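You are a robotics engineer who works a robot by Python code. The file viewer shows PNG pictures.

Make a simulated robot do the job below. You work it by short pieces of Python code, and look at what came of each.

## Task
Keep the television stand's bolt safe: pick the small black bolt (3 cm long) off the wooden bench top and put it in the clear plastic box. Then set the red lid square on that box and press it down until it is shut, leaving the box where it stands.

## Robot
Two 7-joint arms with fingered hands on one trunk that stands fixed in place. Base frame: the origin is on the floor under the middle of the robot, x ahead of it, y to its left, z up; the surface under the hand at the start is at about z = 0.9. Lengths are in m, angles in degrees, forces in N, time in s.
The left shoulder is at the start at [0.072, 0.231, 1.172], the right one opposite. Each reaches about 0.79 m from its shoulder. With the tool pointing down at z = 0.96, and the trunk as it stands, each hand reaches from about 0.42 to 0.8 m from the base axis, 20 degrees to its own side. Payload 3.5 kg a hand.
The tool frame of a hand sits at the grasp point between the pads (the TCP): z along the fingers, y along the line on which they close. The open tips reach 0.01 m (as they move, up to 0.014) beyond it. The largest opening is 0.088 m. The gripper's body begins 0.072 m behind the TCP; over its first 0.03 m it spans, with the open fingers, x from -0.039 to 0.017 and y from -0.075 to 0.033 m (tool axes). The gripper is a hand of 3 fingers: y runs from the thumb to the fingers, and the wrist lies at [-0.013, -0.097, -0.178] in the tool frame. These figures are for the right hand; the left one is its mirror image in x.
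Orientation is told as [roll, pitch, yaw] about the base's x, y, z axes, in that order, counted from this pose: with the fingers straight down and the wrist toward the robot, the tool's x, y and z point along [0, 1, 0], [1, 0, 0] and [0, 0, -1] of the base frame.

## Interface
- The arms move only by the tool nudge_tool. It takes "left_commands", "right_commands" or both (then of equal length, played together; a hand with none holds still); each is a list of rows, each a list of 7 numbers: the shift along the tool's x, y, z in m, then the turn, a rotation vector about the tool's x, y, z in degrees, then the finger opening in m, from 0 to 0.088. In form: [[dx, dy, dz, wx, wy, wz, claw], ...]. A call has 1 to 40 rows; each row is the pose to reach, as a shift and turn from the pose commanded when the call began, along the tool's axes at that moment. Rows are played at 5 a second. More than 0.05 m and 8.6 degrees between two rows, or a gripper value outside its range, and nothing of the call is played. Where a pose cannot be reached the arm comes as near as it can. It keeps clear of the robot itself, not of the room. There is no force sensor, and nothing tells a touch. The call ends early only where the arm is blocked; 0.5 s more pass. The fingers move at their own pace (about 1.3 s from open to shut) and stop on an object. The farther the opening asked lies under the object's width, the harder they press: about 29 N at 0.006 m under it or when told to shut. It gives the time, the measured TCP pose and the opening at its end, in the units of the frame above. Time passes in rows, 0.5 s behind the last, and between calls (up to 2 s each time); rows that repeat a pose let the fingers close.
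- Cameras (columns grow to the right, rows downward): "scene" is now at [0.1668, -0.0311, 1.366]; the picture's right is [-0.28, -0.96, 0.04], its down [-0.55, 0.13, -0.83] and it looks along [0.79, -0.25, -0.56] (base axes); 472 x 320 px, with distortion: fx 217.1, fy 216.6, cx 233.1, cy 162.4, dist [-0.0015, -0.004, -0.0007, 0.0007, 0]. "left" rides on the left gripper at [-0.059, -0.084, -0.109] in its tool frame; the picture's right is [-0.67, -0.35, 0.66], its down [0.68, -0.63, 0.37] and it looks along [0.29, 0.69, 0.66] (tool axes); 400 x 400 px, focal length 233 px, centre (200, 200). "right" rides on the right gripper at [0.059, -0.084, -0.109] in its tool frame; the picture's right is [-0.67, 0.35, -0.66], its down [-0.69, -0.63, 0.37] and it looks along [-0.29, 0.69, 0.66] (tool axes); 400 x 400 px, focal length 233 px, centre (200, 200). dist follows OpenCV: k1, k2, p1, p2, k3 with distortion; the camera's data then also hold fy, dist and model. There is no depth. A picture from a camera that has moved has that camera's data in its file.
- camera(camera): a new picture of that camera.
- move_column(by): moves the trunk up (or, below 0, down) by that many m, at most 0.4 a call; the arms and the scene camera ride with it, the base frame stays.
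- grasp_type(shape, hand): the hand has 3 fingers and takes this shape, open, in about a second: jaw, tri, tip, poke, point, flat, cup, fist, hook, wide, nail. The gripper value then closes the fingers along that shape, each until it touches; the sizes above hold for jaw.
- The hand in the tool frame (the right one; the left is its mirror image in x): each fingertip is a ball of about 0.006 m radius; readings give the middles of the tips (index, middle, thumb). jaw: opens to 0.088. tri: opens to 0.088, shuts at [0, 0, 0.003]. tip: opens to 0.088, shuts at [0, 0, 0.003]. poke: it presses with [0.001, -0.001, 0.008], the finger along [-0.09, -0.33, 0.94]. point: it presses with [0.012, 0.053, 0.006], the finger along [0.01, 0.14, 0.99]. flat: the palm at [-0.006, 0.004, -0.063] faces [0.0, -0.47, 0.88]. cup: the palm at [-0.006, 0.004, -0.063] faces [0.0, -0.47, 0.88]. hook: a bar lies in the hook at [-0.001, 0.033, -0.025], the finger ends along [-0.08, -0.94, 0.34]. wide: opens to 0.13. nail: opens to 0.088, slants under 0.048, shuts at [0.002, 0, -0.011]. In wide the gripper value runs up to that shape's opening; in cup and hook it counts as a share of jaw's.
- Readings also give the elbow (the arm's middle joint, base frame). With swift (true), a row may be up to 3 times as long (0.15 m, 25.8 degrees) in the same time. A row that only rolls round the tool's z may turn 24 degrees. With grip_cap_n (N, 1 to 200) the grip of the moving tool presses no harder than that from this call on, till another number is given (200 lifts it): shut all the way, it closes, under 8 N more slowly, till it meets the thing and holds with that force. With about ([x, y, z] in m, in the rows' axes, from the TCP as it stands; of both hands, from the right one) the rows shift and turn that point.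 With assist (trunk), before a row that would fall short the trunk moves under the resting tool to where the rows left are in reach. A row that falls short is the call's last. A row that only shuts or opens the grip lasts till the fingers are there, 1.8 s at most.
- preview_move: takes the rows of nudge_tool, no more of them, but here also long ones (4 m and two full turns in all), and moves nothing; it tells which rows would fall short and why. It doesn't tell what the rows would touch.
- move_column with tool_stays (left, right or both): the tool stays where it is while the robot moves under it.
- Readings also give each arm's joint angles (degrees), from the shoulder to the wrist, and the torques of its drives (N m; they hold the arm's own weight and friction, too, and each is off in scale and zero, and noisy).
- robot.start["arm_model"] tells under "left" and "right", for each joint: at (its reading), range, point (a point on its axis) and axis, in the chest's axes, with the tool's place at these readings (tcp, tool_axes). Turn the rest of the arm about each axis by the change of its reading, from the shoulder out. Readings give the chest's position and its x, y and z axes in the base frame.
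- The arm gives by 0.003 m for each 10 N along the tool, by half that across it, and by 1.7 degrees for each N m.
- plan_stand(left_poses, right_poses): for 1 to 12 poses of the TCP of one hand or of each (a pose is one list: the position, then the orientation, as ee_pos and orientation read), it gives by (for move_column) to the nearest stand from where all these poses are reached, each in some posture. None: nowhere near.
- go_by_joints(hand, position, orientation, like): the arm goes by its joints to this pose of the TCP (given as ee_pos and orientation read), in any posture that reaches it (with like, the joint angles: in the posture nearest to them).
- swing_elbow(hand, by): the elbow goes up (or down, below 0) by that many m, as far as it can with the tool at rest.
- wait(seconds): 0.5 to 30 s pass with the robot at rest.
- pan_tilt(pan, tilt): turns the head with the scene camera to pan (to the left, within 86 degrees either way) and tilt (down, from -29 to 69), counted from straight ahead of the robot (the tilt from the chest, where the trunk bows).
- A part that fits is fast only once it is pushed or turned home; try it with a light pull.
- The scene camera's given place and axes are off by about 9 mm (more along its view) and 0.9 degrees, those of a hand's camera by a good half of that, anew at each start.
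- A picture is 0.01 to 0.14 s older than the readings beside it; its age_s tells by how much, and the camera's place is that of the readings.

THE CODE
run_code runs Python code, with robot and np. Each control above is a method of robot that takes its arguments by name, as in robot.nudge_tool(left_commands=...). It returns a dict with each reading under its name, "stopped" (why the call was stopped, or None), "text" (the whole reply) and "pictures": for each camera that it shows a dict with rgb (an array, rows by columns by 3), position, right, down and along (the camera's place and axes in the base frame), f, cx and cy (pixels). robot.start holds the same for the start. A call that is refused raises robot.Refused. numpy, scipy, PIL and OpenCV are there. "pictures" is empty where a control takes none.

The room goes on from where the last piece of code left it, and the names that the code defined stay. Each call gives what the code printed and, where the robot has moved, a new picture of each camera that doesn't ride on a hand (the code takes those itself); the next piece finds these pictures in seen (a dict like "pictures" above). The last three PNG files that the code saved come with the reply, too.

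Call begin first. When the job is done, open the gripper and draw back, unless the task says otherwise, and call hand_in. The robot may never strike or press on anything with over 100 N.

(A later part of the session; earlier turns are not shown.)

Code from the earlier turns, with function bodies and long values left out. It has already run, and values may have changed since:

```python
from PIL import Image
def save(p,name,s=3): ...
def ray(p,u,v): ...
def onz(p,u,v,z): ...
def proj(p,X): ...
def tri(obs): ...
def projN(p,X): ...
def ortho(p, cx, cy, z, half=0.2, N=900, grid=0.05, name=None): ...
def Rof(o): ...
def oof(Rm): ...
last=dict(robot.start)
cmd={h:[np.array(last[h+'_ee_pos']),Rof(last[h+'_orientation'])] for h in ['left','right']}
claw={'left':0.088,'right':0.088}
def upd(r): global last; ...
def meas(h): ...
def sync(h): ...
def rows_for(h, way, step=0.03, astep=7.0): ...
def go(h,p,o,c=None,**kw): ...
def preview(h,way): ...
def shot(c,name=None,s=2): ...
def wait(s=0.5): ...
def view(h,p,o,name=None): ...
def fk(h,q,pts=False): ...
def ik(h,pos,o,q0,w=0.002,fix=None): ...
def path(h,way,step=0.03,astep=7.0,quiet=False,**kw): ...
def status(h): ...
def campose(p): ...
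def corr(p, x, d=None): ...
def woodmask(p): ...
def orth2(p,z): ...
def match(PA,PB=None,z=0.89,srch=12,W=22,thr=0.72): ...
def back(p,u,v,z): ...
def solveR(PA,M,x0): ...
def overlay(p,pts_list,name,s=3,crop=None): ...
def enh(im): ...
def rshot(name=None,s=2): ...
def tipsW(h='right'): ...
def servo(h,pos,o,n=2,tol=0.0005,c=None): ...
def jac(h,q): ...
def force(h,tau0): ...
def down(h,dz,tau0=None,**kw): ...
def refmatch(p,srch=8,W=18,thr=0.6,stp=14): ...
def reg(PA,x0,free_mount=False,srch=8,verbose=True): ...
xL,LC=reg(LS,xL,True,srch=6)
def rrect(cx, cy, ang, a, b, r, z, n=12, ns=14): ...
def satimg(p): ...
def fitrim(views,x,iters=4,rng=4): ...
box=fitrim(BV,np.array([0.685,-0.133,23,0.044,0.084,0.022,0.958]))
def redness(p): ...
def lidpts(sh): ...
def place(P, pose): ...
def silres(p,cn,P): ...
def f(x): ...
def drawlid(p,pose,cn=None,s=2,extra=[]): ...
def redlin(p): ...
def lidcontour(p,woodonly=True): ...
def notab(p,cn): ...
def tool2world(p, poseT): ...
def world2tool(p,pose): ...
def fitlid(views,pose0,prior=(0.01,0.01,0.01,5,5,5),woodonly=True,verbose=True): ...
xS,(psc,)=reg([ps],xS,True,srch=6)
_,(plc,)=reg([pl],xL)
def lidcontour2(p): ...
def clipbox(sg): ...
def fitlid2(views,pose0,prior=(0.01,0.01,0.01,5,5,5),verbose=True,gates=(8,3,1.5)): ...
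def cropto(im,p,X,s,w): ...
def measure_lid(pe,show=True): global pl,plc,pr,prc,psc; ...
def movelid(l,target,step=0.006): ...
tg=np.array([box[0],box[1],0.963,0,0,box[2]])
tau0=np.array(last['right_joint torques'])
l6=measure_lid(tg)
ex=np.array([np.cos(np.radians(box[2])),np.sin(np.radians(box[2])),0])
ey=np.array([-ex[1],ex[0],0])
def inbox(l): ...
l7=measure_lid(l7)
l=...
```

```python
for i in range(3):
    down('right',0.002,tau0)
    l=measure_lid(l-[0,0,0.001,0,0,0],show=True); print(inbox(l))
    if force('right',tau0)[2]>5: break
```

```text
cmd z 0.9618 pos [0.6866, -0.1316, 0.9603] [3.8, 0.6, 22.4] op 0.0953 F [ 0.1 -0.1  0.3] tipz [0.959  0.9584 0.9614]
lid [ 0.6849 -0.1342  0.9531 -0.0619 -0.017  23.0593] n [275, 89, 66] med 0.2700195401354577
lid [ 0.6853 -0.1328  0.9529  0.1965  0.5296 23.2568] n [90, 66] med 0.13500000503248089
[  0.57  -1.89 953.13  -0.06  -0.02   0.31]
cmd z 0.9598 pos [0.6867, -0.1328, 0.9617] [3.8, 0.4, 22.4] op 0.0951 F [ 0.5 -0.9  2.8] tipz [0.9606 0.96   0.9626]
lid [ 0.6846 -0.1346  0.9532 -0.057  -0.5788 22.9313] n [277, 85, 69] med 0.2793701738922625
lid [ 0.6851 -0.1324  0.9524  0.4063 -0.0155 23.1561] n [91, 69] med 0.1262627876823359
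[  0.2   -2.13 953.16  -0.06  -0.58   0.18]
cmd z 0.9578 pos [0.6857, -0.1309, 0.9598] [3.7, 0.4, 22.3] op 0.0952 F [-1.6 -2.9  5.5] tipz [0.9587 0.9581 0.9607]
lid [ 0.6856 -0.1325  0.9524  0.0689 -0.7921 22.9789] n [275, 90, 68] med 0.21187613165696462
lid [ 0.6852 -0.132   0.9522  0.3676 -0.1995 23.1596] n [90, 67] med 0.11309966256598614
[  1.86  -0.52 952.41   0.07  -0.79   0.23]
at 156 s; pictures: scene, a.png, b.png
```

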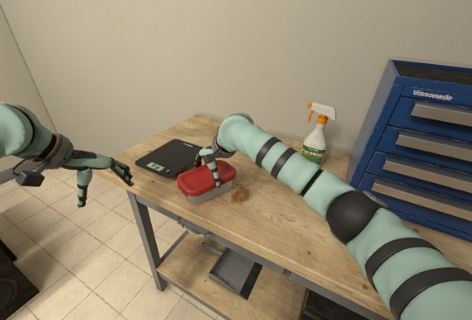

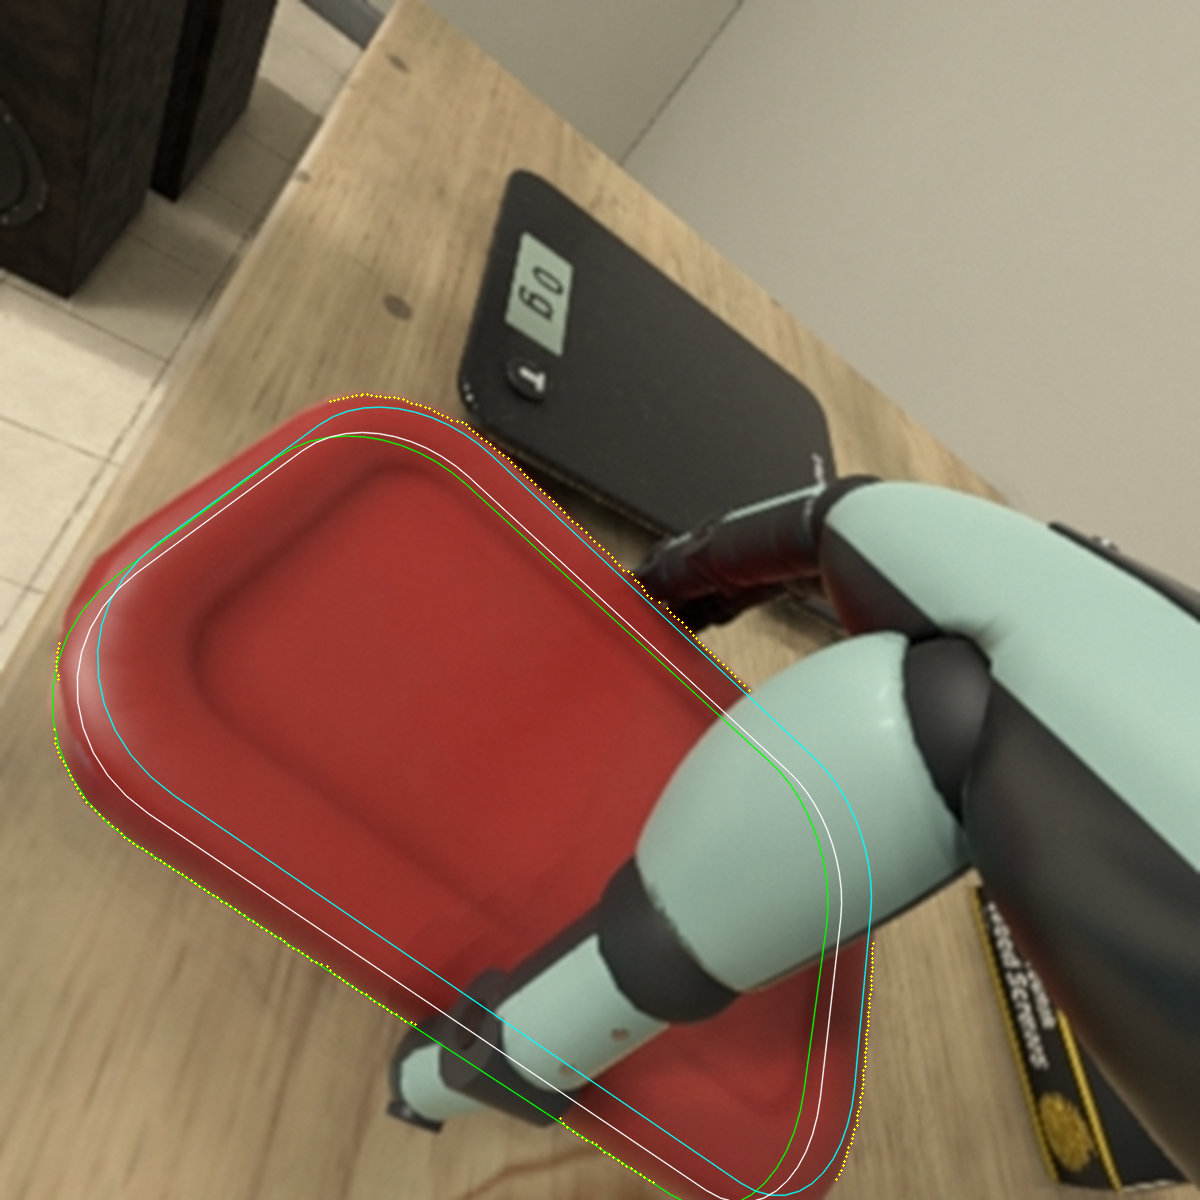

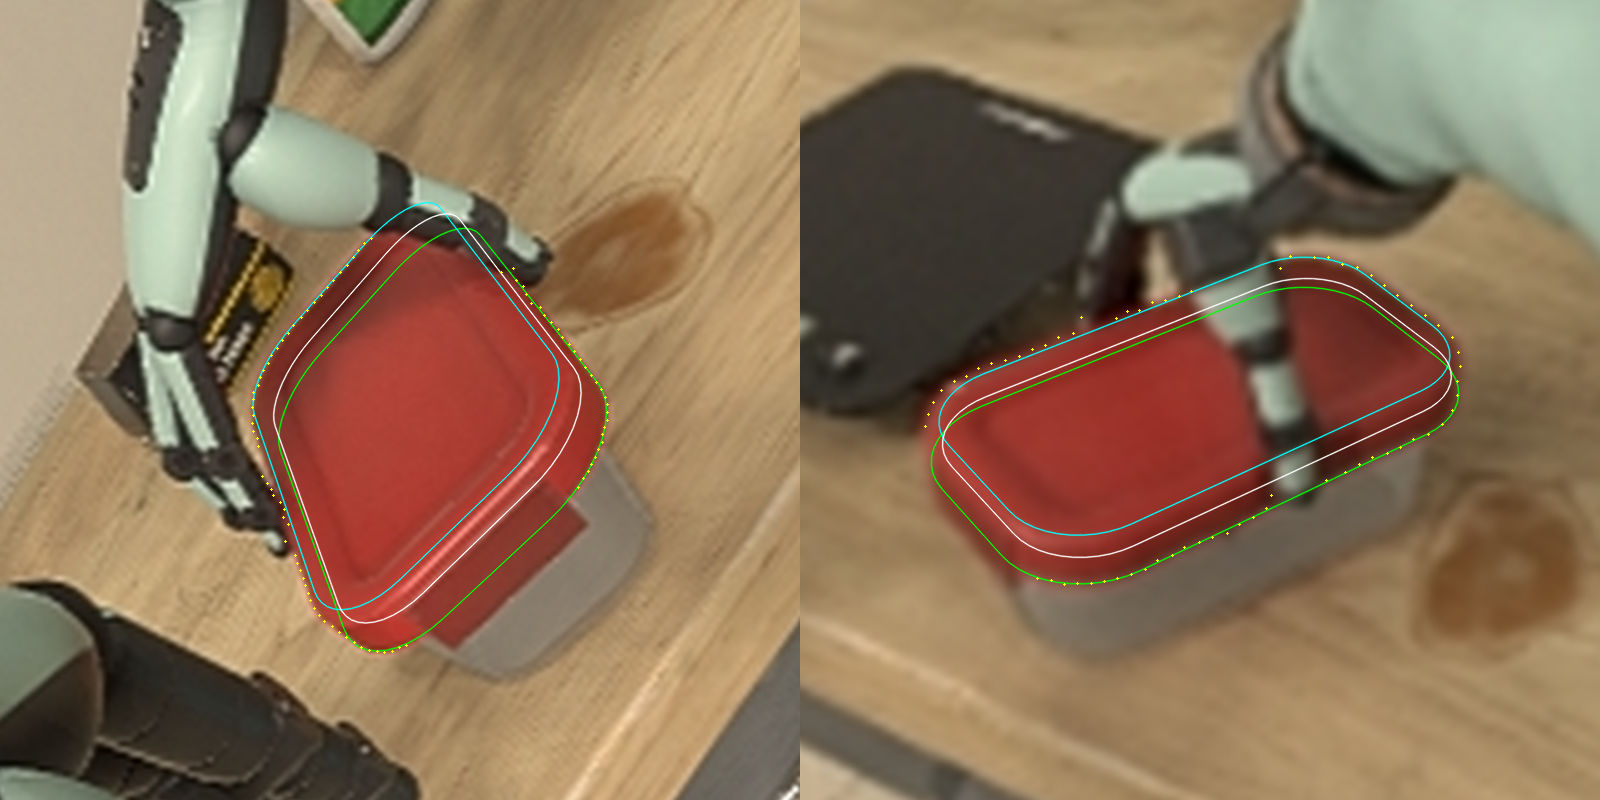

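```python
down('right',-0.002,tau0)
path('right',[(cmd['right'][0],cmd['right'][1],c) for c in (0.1,0.108,0.116,0.124,0.124)])
go('right',cmd['right'][0]+[0,0,0.06],cmd['right'][1],0.124,step=0.012)
go('right',[0.685,-0.132,1.03],[0,0,22.75],0.124); wait(0.5)
l_rest=measure_lid(l); print(inbox(l_rest)); pl_rest,ps_rest=plc,psc
r=upd(robot.grasp_type(shape='fist',hand='right')); status('right'); print(last['right_fingertips'])
pl=shot('left'); save(pl,'c.png',3)
```

```text
cmd z 0.9598 pos [0.6862, -0.1316, 0.961] [3.9, 0.5, 22.4] op 0.0955 F [-2.2 -2.   3.7] tipz [0.9598 0.9592 0.962 ]
right t 159.0 pos [0.687, -0.1307, 0.9595] ori [3.9, 0.5, 22.4] open 0.1245 elb [0.3557, -0.3204, 1.0849] q [75.1, 34.8, -40.4, 62.2, 82.3, -79.5, 35.0]
right t 160.5 pos [0.686, -0.1297, 1.0184] ori [3.9, 0.6, 22.4] open 0.1245 elb [0.3607, -0.3211, 1.1168] q [80.6, 36.3, -39.0, 62.2, 87.4, -86.8, 38.0]
right t 161.1 pos [0.6844, -0.1312, 1.0299] ori [0.0, 0.0, 22.8] open 0.1245 elb [0.363, -0.3203, 1.1222] q [81.6, 36.8, -40.2, 64.3, 85.5, -88.1, 39.2]
lid [ 0.6874 -0.1325  0.9517 -0.1926 -0.6637 22.2171] n [203, 112, 72] med 0.17426139461352363
lid [ 0.686  -0.1317  0.9523  0.0893 -0.3211 22.3663] n [111, 72] med 0.1267573836761926
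[  3.52  -1.21 951.73  -0.19  -0.66  -0.54]
right t 163.2 pos [0.6847, -0.1313, 1.0296] ori [-0.1, 0.1, 22.8] open 0.0 elb [0.363, -0.3225, 1.1231] q [81.7, 36.8, -40.2, 64.2, 85.5, -88.2, 39.2]
[[0.0053, -0.005, -0.0453], [-0.0075, -0.0076, -0.045], [0.0178, 0.0182, -0.0167]]
at 163 s; pictures: scene, a.png, b.png, c.png
```

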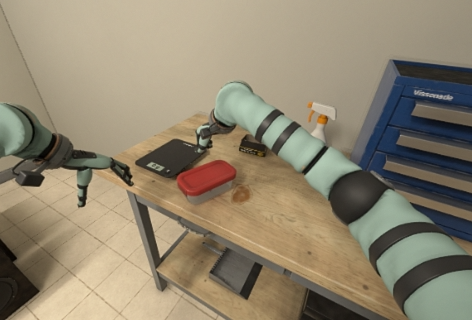

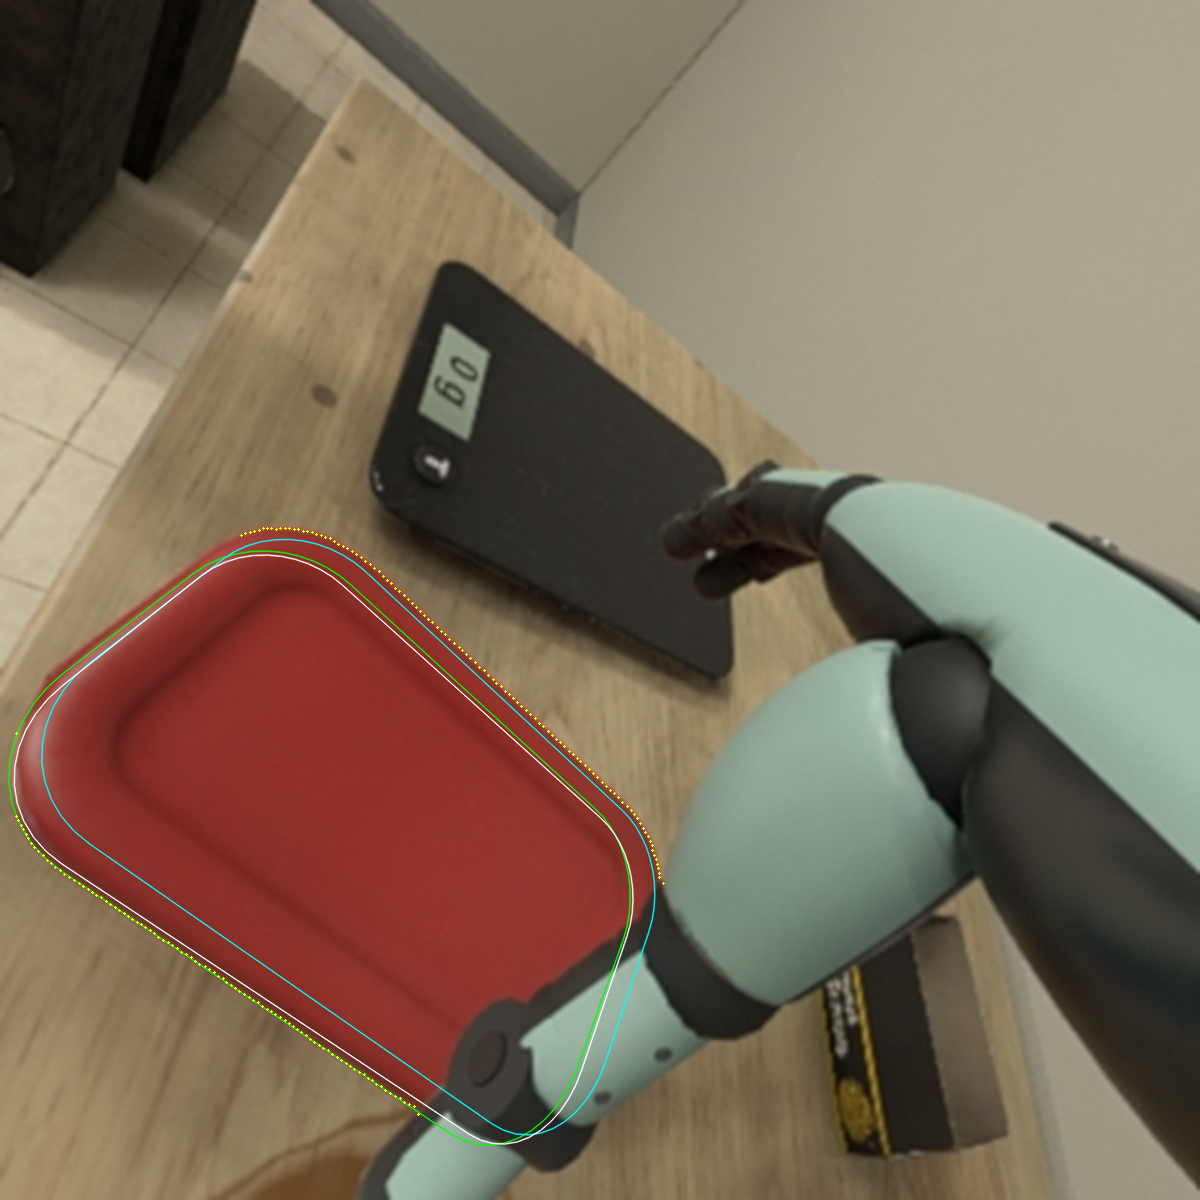

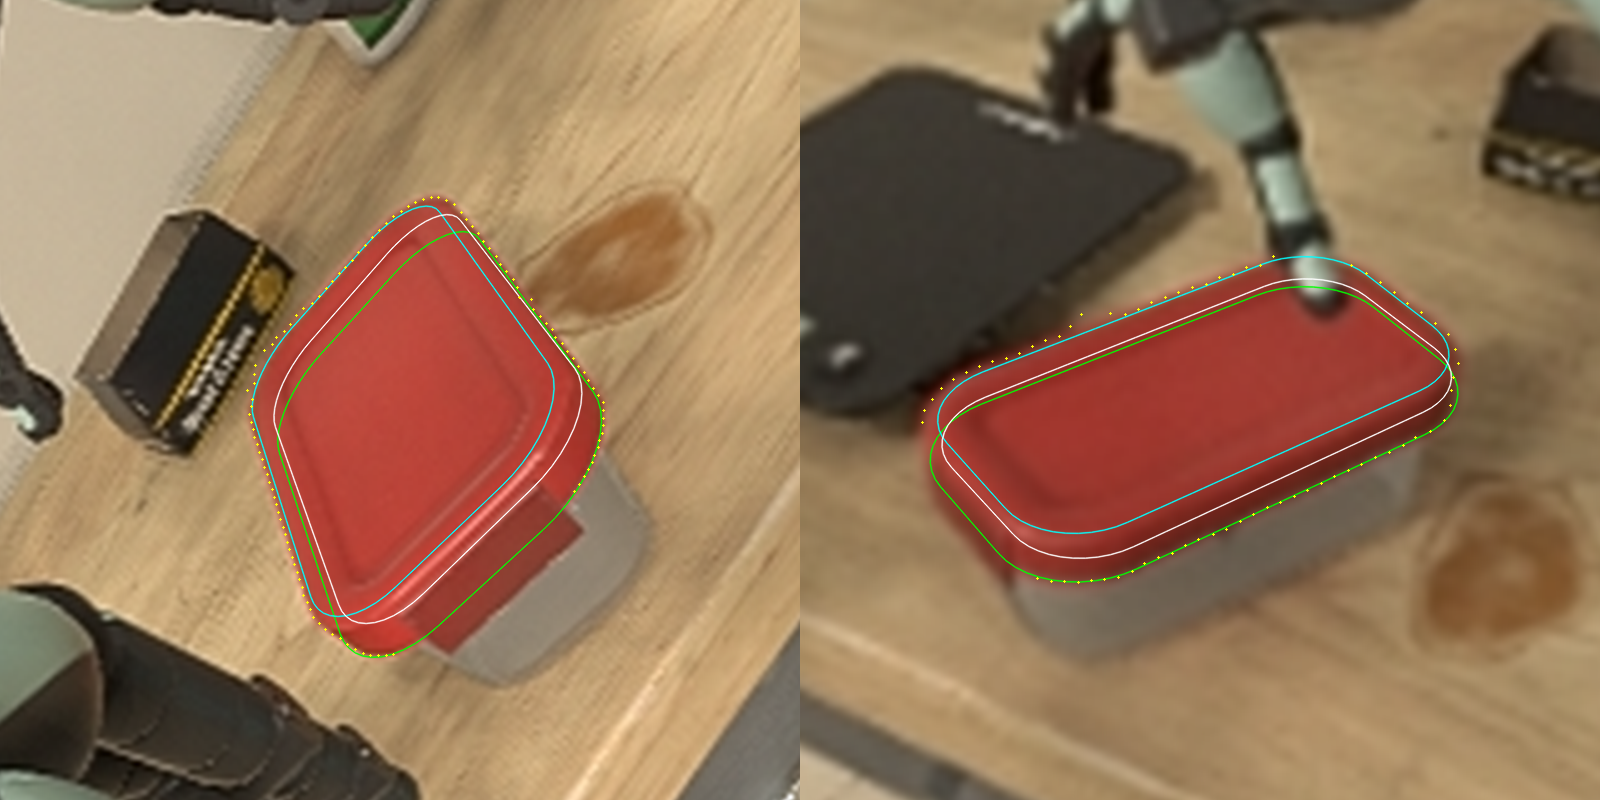

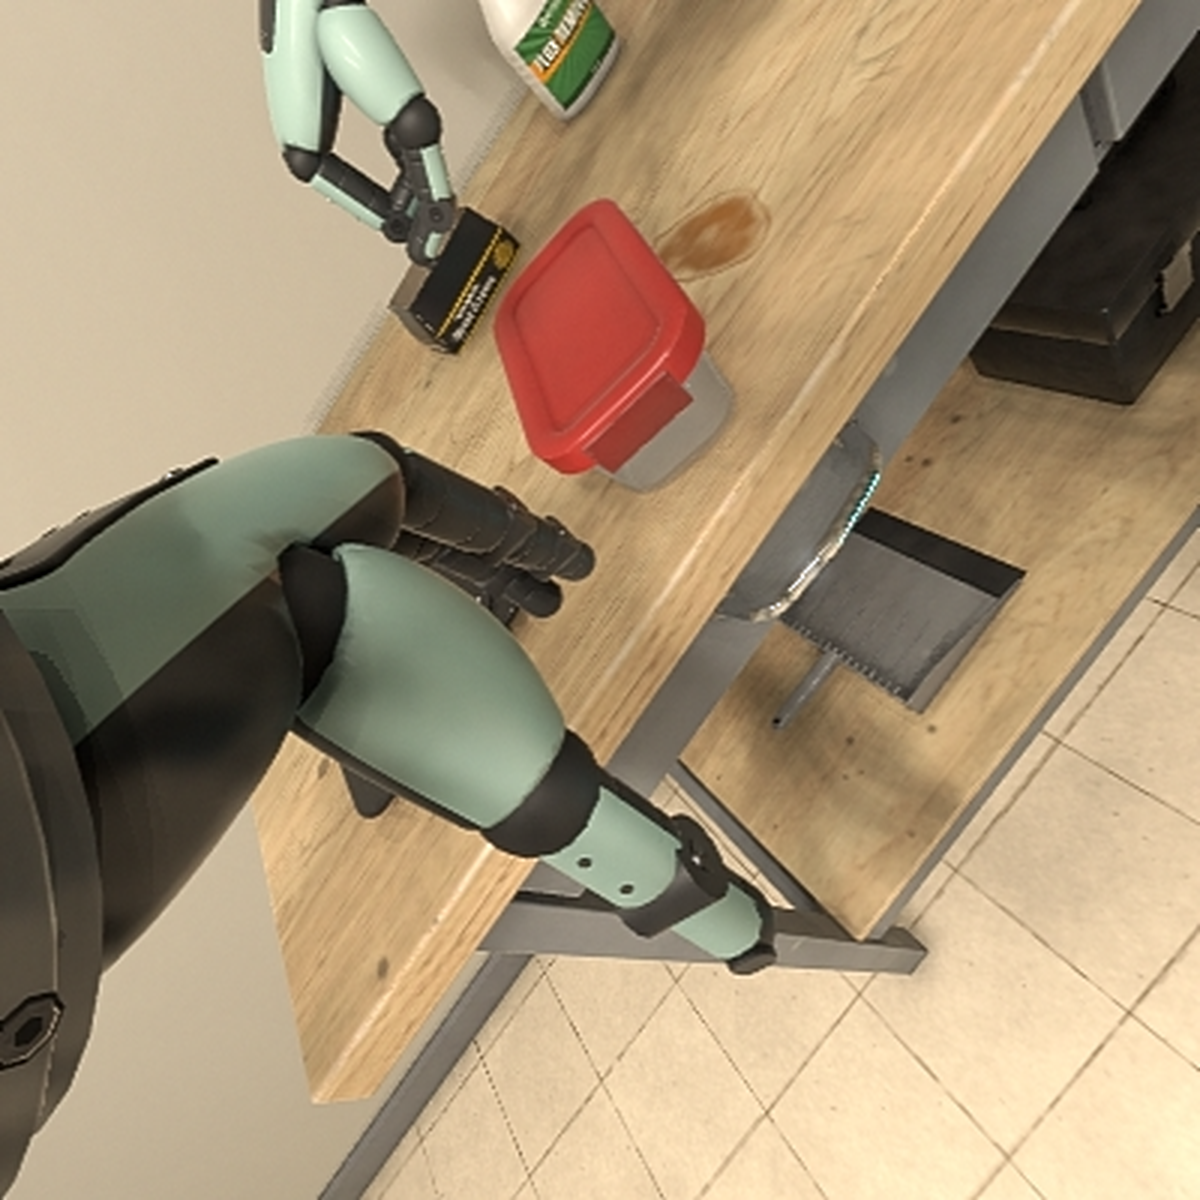

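```python
claw['right']=0.0
lc=np.array([0.6864,-0.1320,0])
Rp=Rof([0,0,22.5]); tp=lc-Rp@np.array([0.008,0.014,0]); tp[2]=0.968
go('right',tp,[0,0,22.5],0.0,step=0.012,grip_cap_n=200); wait(0.5); status('right'); print(last['right_fingertips'],tipsW())
pl=shot('left'); plc=corr(pl,xL); p=rshot('a.png')
Image.fromarray(cropto(overlay(plc,[(tipsW(),(255,255,0),0.006)],None,s=6),plc,[0.684,-0.133,0.98],6,450)).save('b.png')
```

```text
right t 164.8 pos [0.676, -0.1452, 0.9685] ori [-0.1, 0.1, 22.8] open 0.0 elb [0.3492, -0.3429, 1.0831] q [73.7, 38.3, -40.8, 69.5, 80.8, -82.4, 38.3]
right t 165.3 pos [0.676, -0.1453, 0.9688] ori [-0.1, 0.1, 22.8] open 0.0 elb [0.3492, -0.3429, 1.0831] q [73.7, 38.3, -40.8, 69.5, 80.8, -82.4, 38.3]
[[0.0047, -0.0042, -0.0491], [-0.0076, -0.0057, -0.0481], [0.0175, 0.0142, -0.0168]] [[ 0.6704 -0.1425  1.0179]
 [ 0.6737 -0.1544  1.0169]
 [ 0.6823 -0.1236  0.9855]]
at 165 s; pictures: scene, a.png, b.png
```

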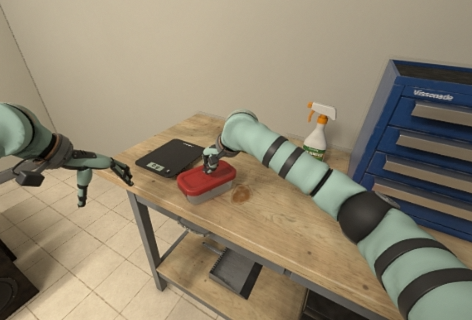

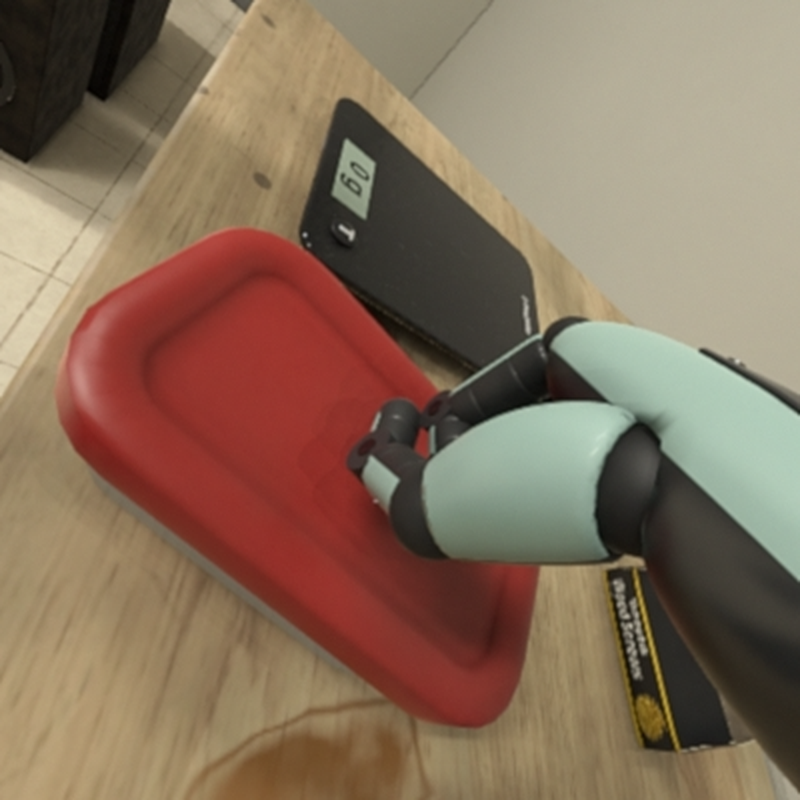

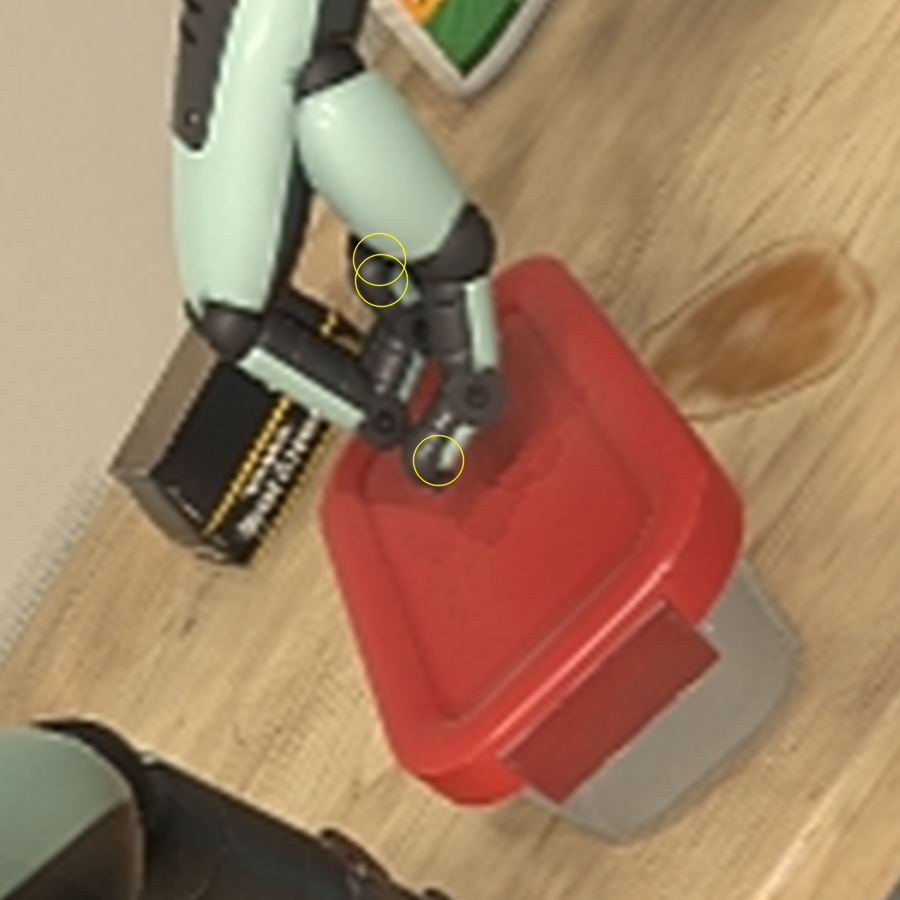

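```python
def lid_ext(l0):
    pl=shot('left'); ps=shot('scene')
    _,(psc,)=reg([ps],xS,verbose=False); _,(plc,)=reg([pl],xL,verbose=False)
    l,cn=fitlid2([plc,psc],l0,verbose=False); return l,plc,psc
down('right',0.007); tau0=np.array(last['right_joint torques'])
l=l_rest
for i in range(7):
    down('right',0.003,tau0); l,plc,psc=lid_ext(l); print('   lid',inbox(l),last['right_fingertips'][2])
    if force('right',tau0)[2]>22: break
Image.fromarray(cropto(overlay(plc,[],None,s=6),plc,[0.684,-0.133,0.98],6,450)).save('b.png')
```

```text
cmd z 0.9610 pos [0.6758, -0.1455, 0.962] [-0.1, 0.2, 22.8] op 0.0 F None tipz [1.0111 1.0101 0.9787]
cmd z 0.9580 pos [0.6767, -0.1437, 0.9583] [-0.1, 0.1, 22.8] op 0.0 F [-2.9 -1.2  0.8] tipz [1.0074 1.0064 0.975 ]
   lid [  2.58   0.2  952.19   0.18  -0.04  -0.27] [0.0175, 0.0142, -0.0168]
cmd z 0.9550 pos [0.6769, -0.1456, 0.9554] [-0.1, 0.1, 22.8] op 0.0 F [-2.  -1.   1.6] tipz [1.0045 1.0035 0.9721]
   lid [  2.54   0.26 952.23   0.19   0.02  -0.22] [0.0175, 0.0142, -0.0168]
cmd z 0.9520 pos [0.6769, -0.1448, 0.9533] [-0.1, 0.0, 22.8] op 0.0 F [-1.5 -0.6  2.5] tipz [1.0024 1.0014 0.9698]
   lid [  2.69   0.15 952.09   0.3   -0.1   -0.21] [0.0172, 0.0159, -0.0165]
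cmd z 0.9490 pos [0.6758, -0.1441, 0.9519] [0.1, -0.2, 22.9] op 0.0 F [-2.7 -0.6  6.9] tipz [1.0009 1.     0.9697]
   lid [  2.81   0.23 952.14   0.22  -0.    -0.2 ] [0.0162, 0.0164, -0.0177]
cmd z 0.9460 pos [0.6755, -0.1439, 0.9514] [0.2, -0.4, 22.9] op 0.0808 F [-4.8 -1.3 12.8] tipz [1.0004 0.9994 0.9693]
   lid [  3.11   0.35 952.18   0.15  -0.1   -0.35] [0.0162, 0.0164, -0.0177]
cmd z 0.9430 pos [0.675, -0.1441, 0.9507] [0.4, -0.7, 22.8] op 0.0808 F [-2.2 -0.9 17.4] tipz [0.9997 0.9987 0.9695]
   lid [  3.14   0.21 952.15   0.16  -0.2   -0.37] [0.017, 0.0171, -0.0185]
cmd z 0.9400 pos [0.6747, -0.144, 0.9503] [0.6, -1.0, 22.7] op 0.0808 F [-3.4 -2.2 22.8] tipz [0.9992 0.9982 0.9699]
   lid [  3.16   0.62 952.05   0.17  -0.2   -0.29] [0.0161, 0.0168, -0.0191]
at 171 s; pictures: scene, b.png
```

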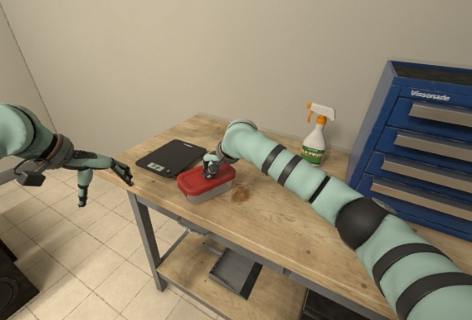

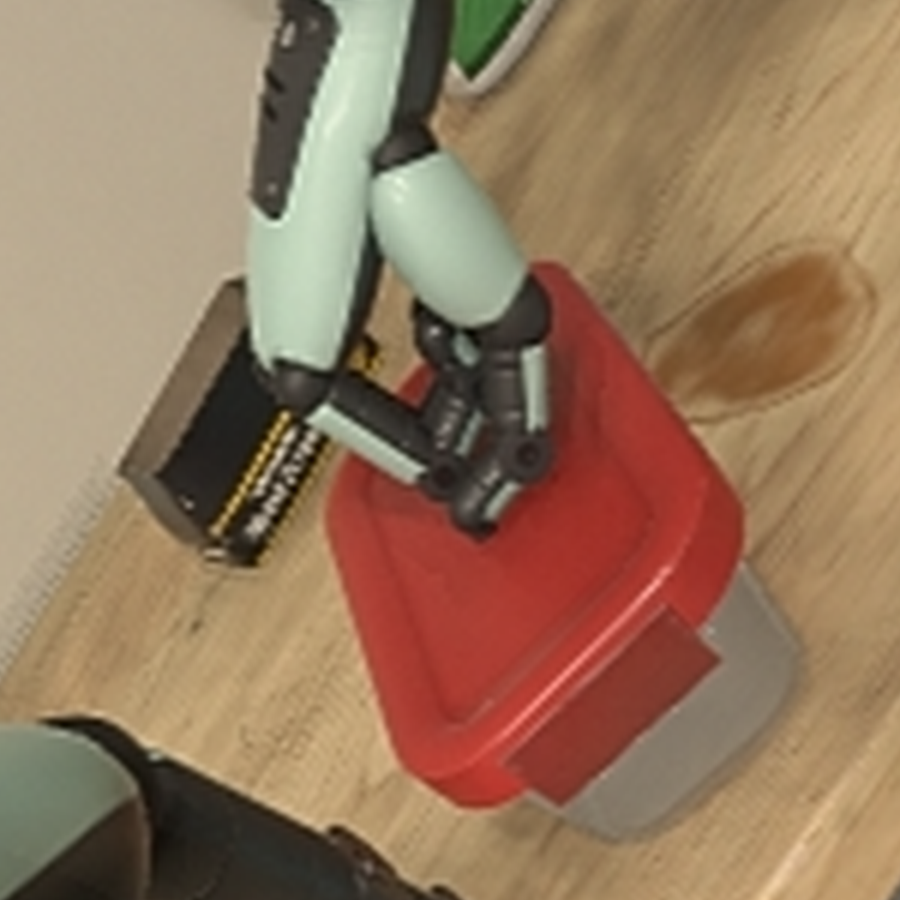

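```python
def press(dz):
    rows,pc,Rc=rows_for('right',[(cmd['right'][0]+[0,0,-dz],cmd['right'][1],claw['right'])]*2)
    r=upd(robot.nudge_tool(right_commands=rows)); cmd['right']=[pc,Rc]
    extra=[x for x in r['text'].split('\n') if x.split(':')[0] not in r.keys()]
    F=force('right',tau0)
    print('cmd z %.4f'%pc[2],'pos',last['right_ee_pos'],last['right_orientation'],'F',np.round(F,1),'tipz',np.round(tipsW()[:,2],4),r['stopped'],extra)
    return r,F,bool(extra) or bool(r['stopped'])
for i in range(5):
    r,F,bad=press(0.003); l,plc,psc=lid_ext(l); print('   lid',inbox(l),last['right_fingertips'][2])
    if bad or F[2]>43 or l[2]<0.951: break
Image.fromarray(cropto(overlay(plc,[],None,s=6),plc,[0.684,-0.133,0.98],6,450)).save('b.png')
```

```text
cmd z 0.9370 pos [0.6739, -0.144, 0.9511] [0.6, -1.2, 22.8] F [-3.8 -3.2 29.3] tipz [1.0002 0.999  0.9707] None []
   lid [  3.24   0.58 951.97   0.16  -0.24  -0.29] [0.0161, 0.0168, -0.0191]
cmd z 0.9340 pos [0.674, -0.1436, 0.9511] [0.8, -1.2, 22.7] F [-1.4 -4.3 35. ] tipz [1.0002 0.999  0.9708] None []
   lid [  3.16   0.34 951.82   0.14  -0.21  -0.31] [0.0161, 0.0168, -0.0191]
cmd z 0.9310 pos [0.6761, -0.1431, 0.9515] [0.8, -1.4, 22.7] F [-0.9 -5.8 39.3] tipz [1.0005 0.9993 0.9707] None []
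   lid [  3.07   0.67 951.98   0.17  -0.17  -0.26] [0.0168, 0.0164, -0.0186]
cmd z 0.9280 pos [0.6758, -0.1432, 0.9513] [1.1, -1.4, 22.8] F [ 2.3 -5.4 44.1] tipz [1.0004 0.9991 0.9708] None []
   lid [  3.02   0.79 952.03   0.2   -0.17  -0.22] [0.0162, 0.0176, -0.0188]
at 174 s; pictures: scene, b.png
```

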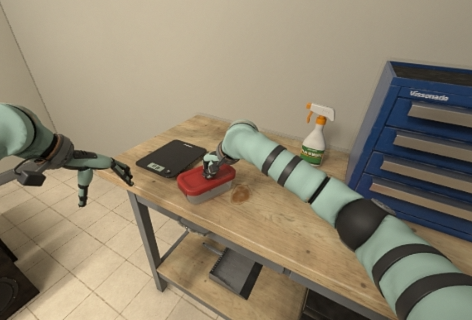

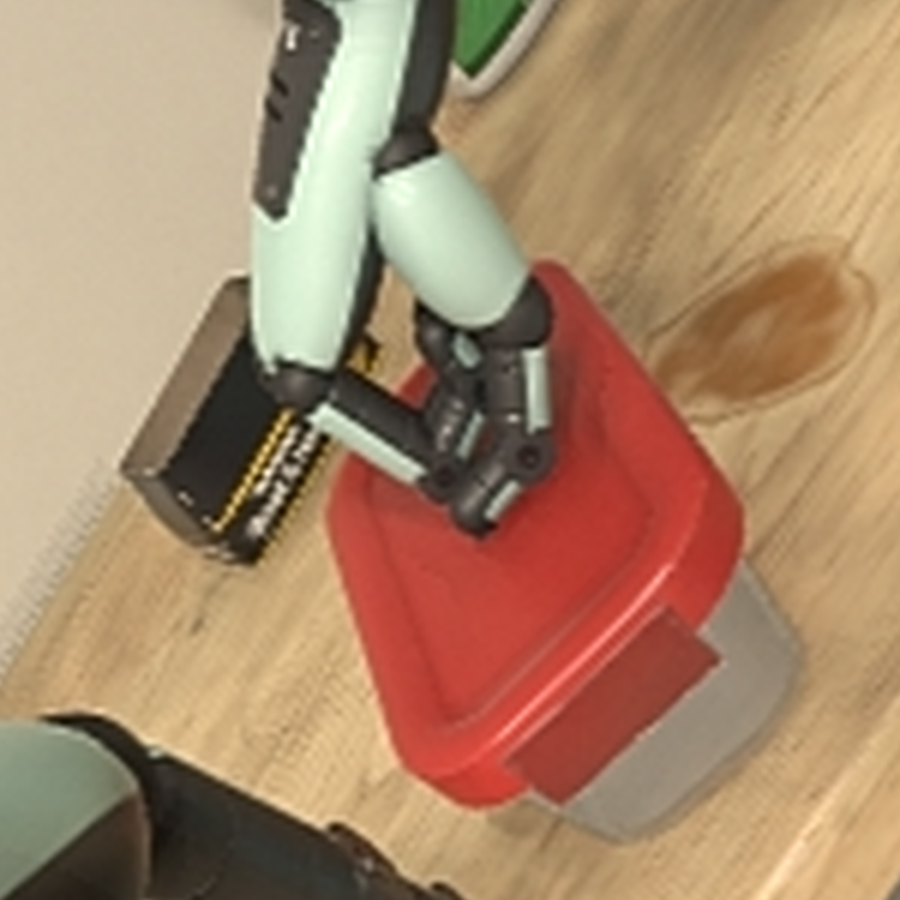

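```python
r=wait(1.0)
print(last['chest position'],last['chest axes'],last['left_ee_pos'],last['right_ee_pos'],last['right_joint torques'],tau0,force('right',tau0))
Cc=np.array(last['chest axes']).T; cc=np.array(last['chest position']); pT=meas('right')[0]
rows,pc,Rc=rows_for('right',[(cmd['right'][0]+[0,0,0.035],cmd['right'][1],0.0)],step=0.005)
r=upd(robot.nudge_tool(right_commands=rows)); cmd['right']=[pc,Rc]; status('right'); print(cmd['right'][0])
wait(0.5)
C2=np.array(last['chest axes']).T; c2=np.array(last['chest position'])
print('trunk give at tool',pT-(c2+C2@Cc.T@(pT-cc)))
go('right',[0.6864,-0.132,1.02],[0,0,22.5],0.0,step=0.015); wait(0.5)
l_pressed=measure_lid(l); print(inbox(l_pressed))
```

```text
[0.0098, 0.0007, 1.1482] [[0.9905, -0.0001, -0.1377], [0.0, 1.0, -0.0006], [0.1377, 0.0006, 0.9905]] [0.5973, 0.1039, 1.0235] [0.6759, -0.1431, 0.9513] [-9.12, -4.86, -10.56, -3.21, 0.92, -3.48, -0.52] [15.56  4.15  6.11  2.6   0.    0.22  0.12] [ 2.8243 -4.9471 43.8215]
right t 177.0 pos [0.6754, -0.1422, 0.9657] ori [0.3, -0.1, 22.6] open 0.0808 elb [0.3485, -0.3392, 1.0803] q [73.3, 37.9, -40.6, 69.3, 80.1, -81.8, 38.2]
[ 0.6765 -0.1447  0.963 ]
trunk give at tool [-0.0063  0.0009  0.0047]
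right t 178.8 pos [0.6844, -0.1303, 1.0197] ori [0.0, 0.0, 22.6] open 0.0808 elb [0.3632, -0.3228, 1.1132] q [80.4, 36.3, -39.9, 64.7, 84.1, -87.4, 39.3]
lid [ 0.673  -0.1363  0.9526 -0.2407 -0.248  22.6438] n [253, 114, 75] med 0.17205017517767374
lid [ 0.6724 -0.1349  0.9523  0.145  -0.0302 22.6279] n [114, 76] med 0.09360820000636494
[-11.25   0.83 952.59  -0.24  -0.25  -0.11]
at 179 s; pictures: scene, a.png, b.png
```

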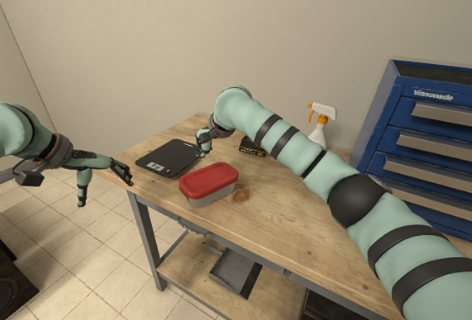

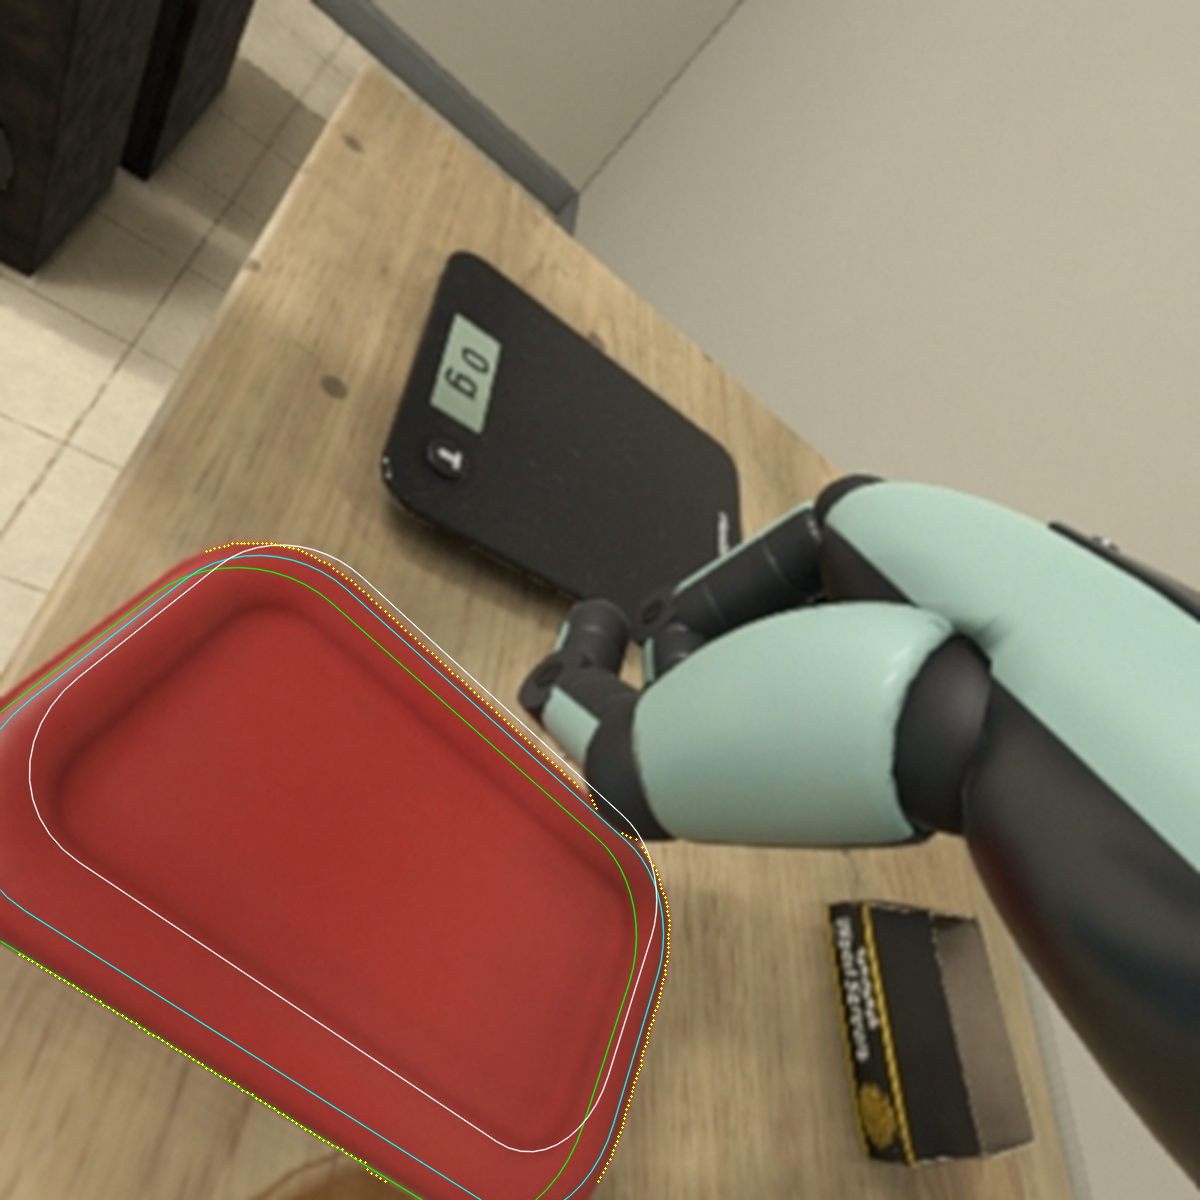

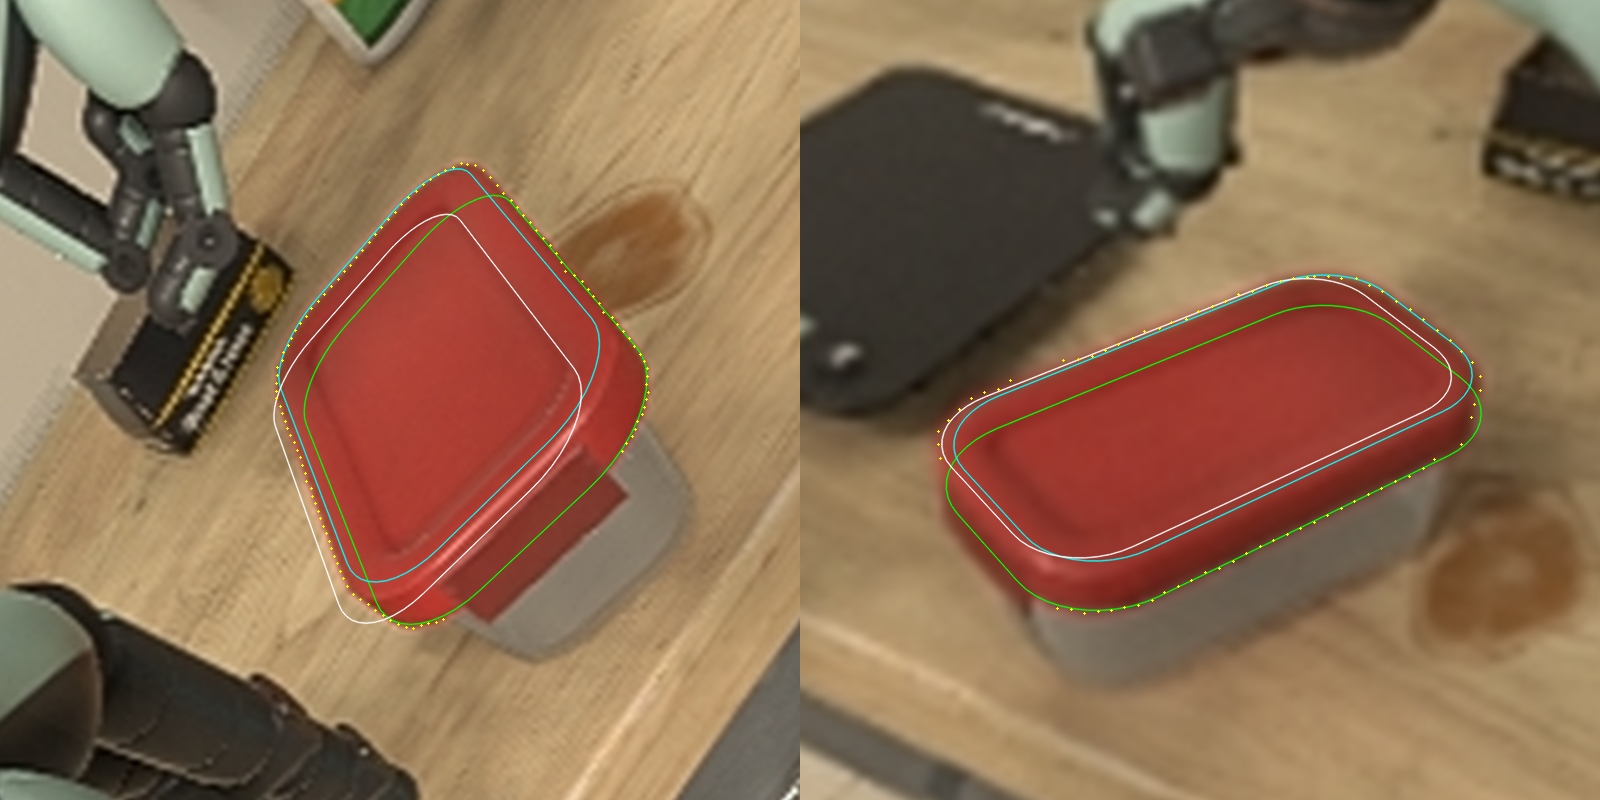

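```python
lcen=np.array([0.6727,-0.1355,0.9523])
go('right',[lcen[0],lcen[1],1.03],[0,0,22.6],0.0)
r=upd(robot.grasp_type(shape='wide',hand='right')); claw['right']=0.124
go('right',[lcen[0],lcen[1],0.985],[0,0,22.6],0.124,step=0.012,grip_cap_n=14)
servo('right',[lcen[0],lcen[1],0.985],[0,0,22.6],tol=0.001)
go('right',cmd['right'][0]+[0,0,0.9592-0.985],cmd['right'][1],0.124,step=0.006)
servo('right',[lcen[0],lcen[1],0.9592],[0,0,22.6],tol=0.001)
path('right',[(cmd['right'][0],cmd['right'][1],c) for c in (0.116,0.108,0.1,0.092,0.085,0.085,0.085)],grip_cap_n=14)
print(tipsW()); l=measure_lid(l_pressed); print(inbox(l)); pl_a,ps_a=plc,psc
```

```text
right t 179.9 pos [0.6696, -0.1343, 1.0279] ori [-0.1, -0.1, 22.6] open 0.0808 elb [0.3545, -0.3348, 1.1152] q [79.3, 38.9, -39.6, 70.6, 85.6, -90.0, 43.1]
right t 182.1 pos [0.6712, -0.1341, 0.9856] ori [0.0, 0.0, 22.6] open 0.1253 elb [0.3506, -0.3369, 1.0921] q [75.1, 38.0, -40.4, 70.9, 81.5, -85.2, 41.2]
right t 183.5 pos [0.6717, -0.1351, 0.9838] ori [0.0, 0.0, 22.6] open 0.1253 elb [0.3513, -0.34, 1.0932] q [75.0, 38.0, -40.3, 70.7, 81.4, -84.9, 40.8]
right t 185.0 pos [0.6724, -0.1361, 0.9584] ori [0.0, 0.0, 22.7] open 0.1253 elb [0.3482, -0.3363, 1.0797] q [72.7, 37.1, -40.8, 70.1, 78.8, -81.7, 39.3]
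right t 185.9 pos [0.6729, -0.1358, 0.9588] ori [0.0, 0.0, 22.7] open 0.1253 elb [0.3488, -0.3361, 1.0808] q [72.8, 37.0, -40.9, 69.9, 78.8, -81.7, 39.2]
right t 189.3 pos [0.6738, -0.1341, 0.9596] ori [-0.1, -0.1, 22.7] open 0.0985 elb [0.3488, -0.3361, 1.0808] q [72.8, 37.0, -40.8, 70.0, 78.7, -81.6, 39.2]
[[ 0.7216 -0.1092  0.9602]
 [ 0.7278 -0.122   0.9589]
 [ 0.6265 -0.1541  0.9589]]
lid [ 0.6755 -0.1358  0.9525 -0.2335 -1.1251 22.7311] n [271, 87, 63] med 0.2780964764461942
lid [ 0.6749 -0.1343  0.9519  0.2975 -0.5758 23.8104] n [89, 64] med 0.14458381332673298
[ -8.73   0.37 952.49  -0.23  -1.13  -0.02]
at 189 s; pictures: scene, a.png, b.png
```

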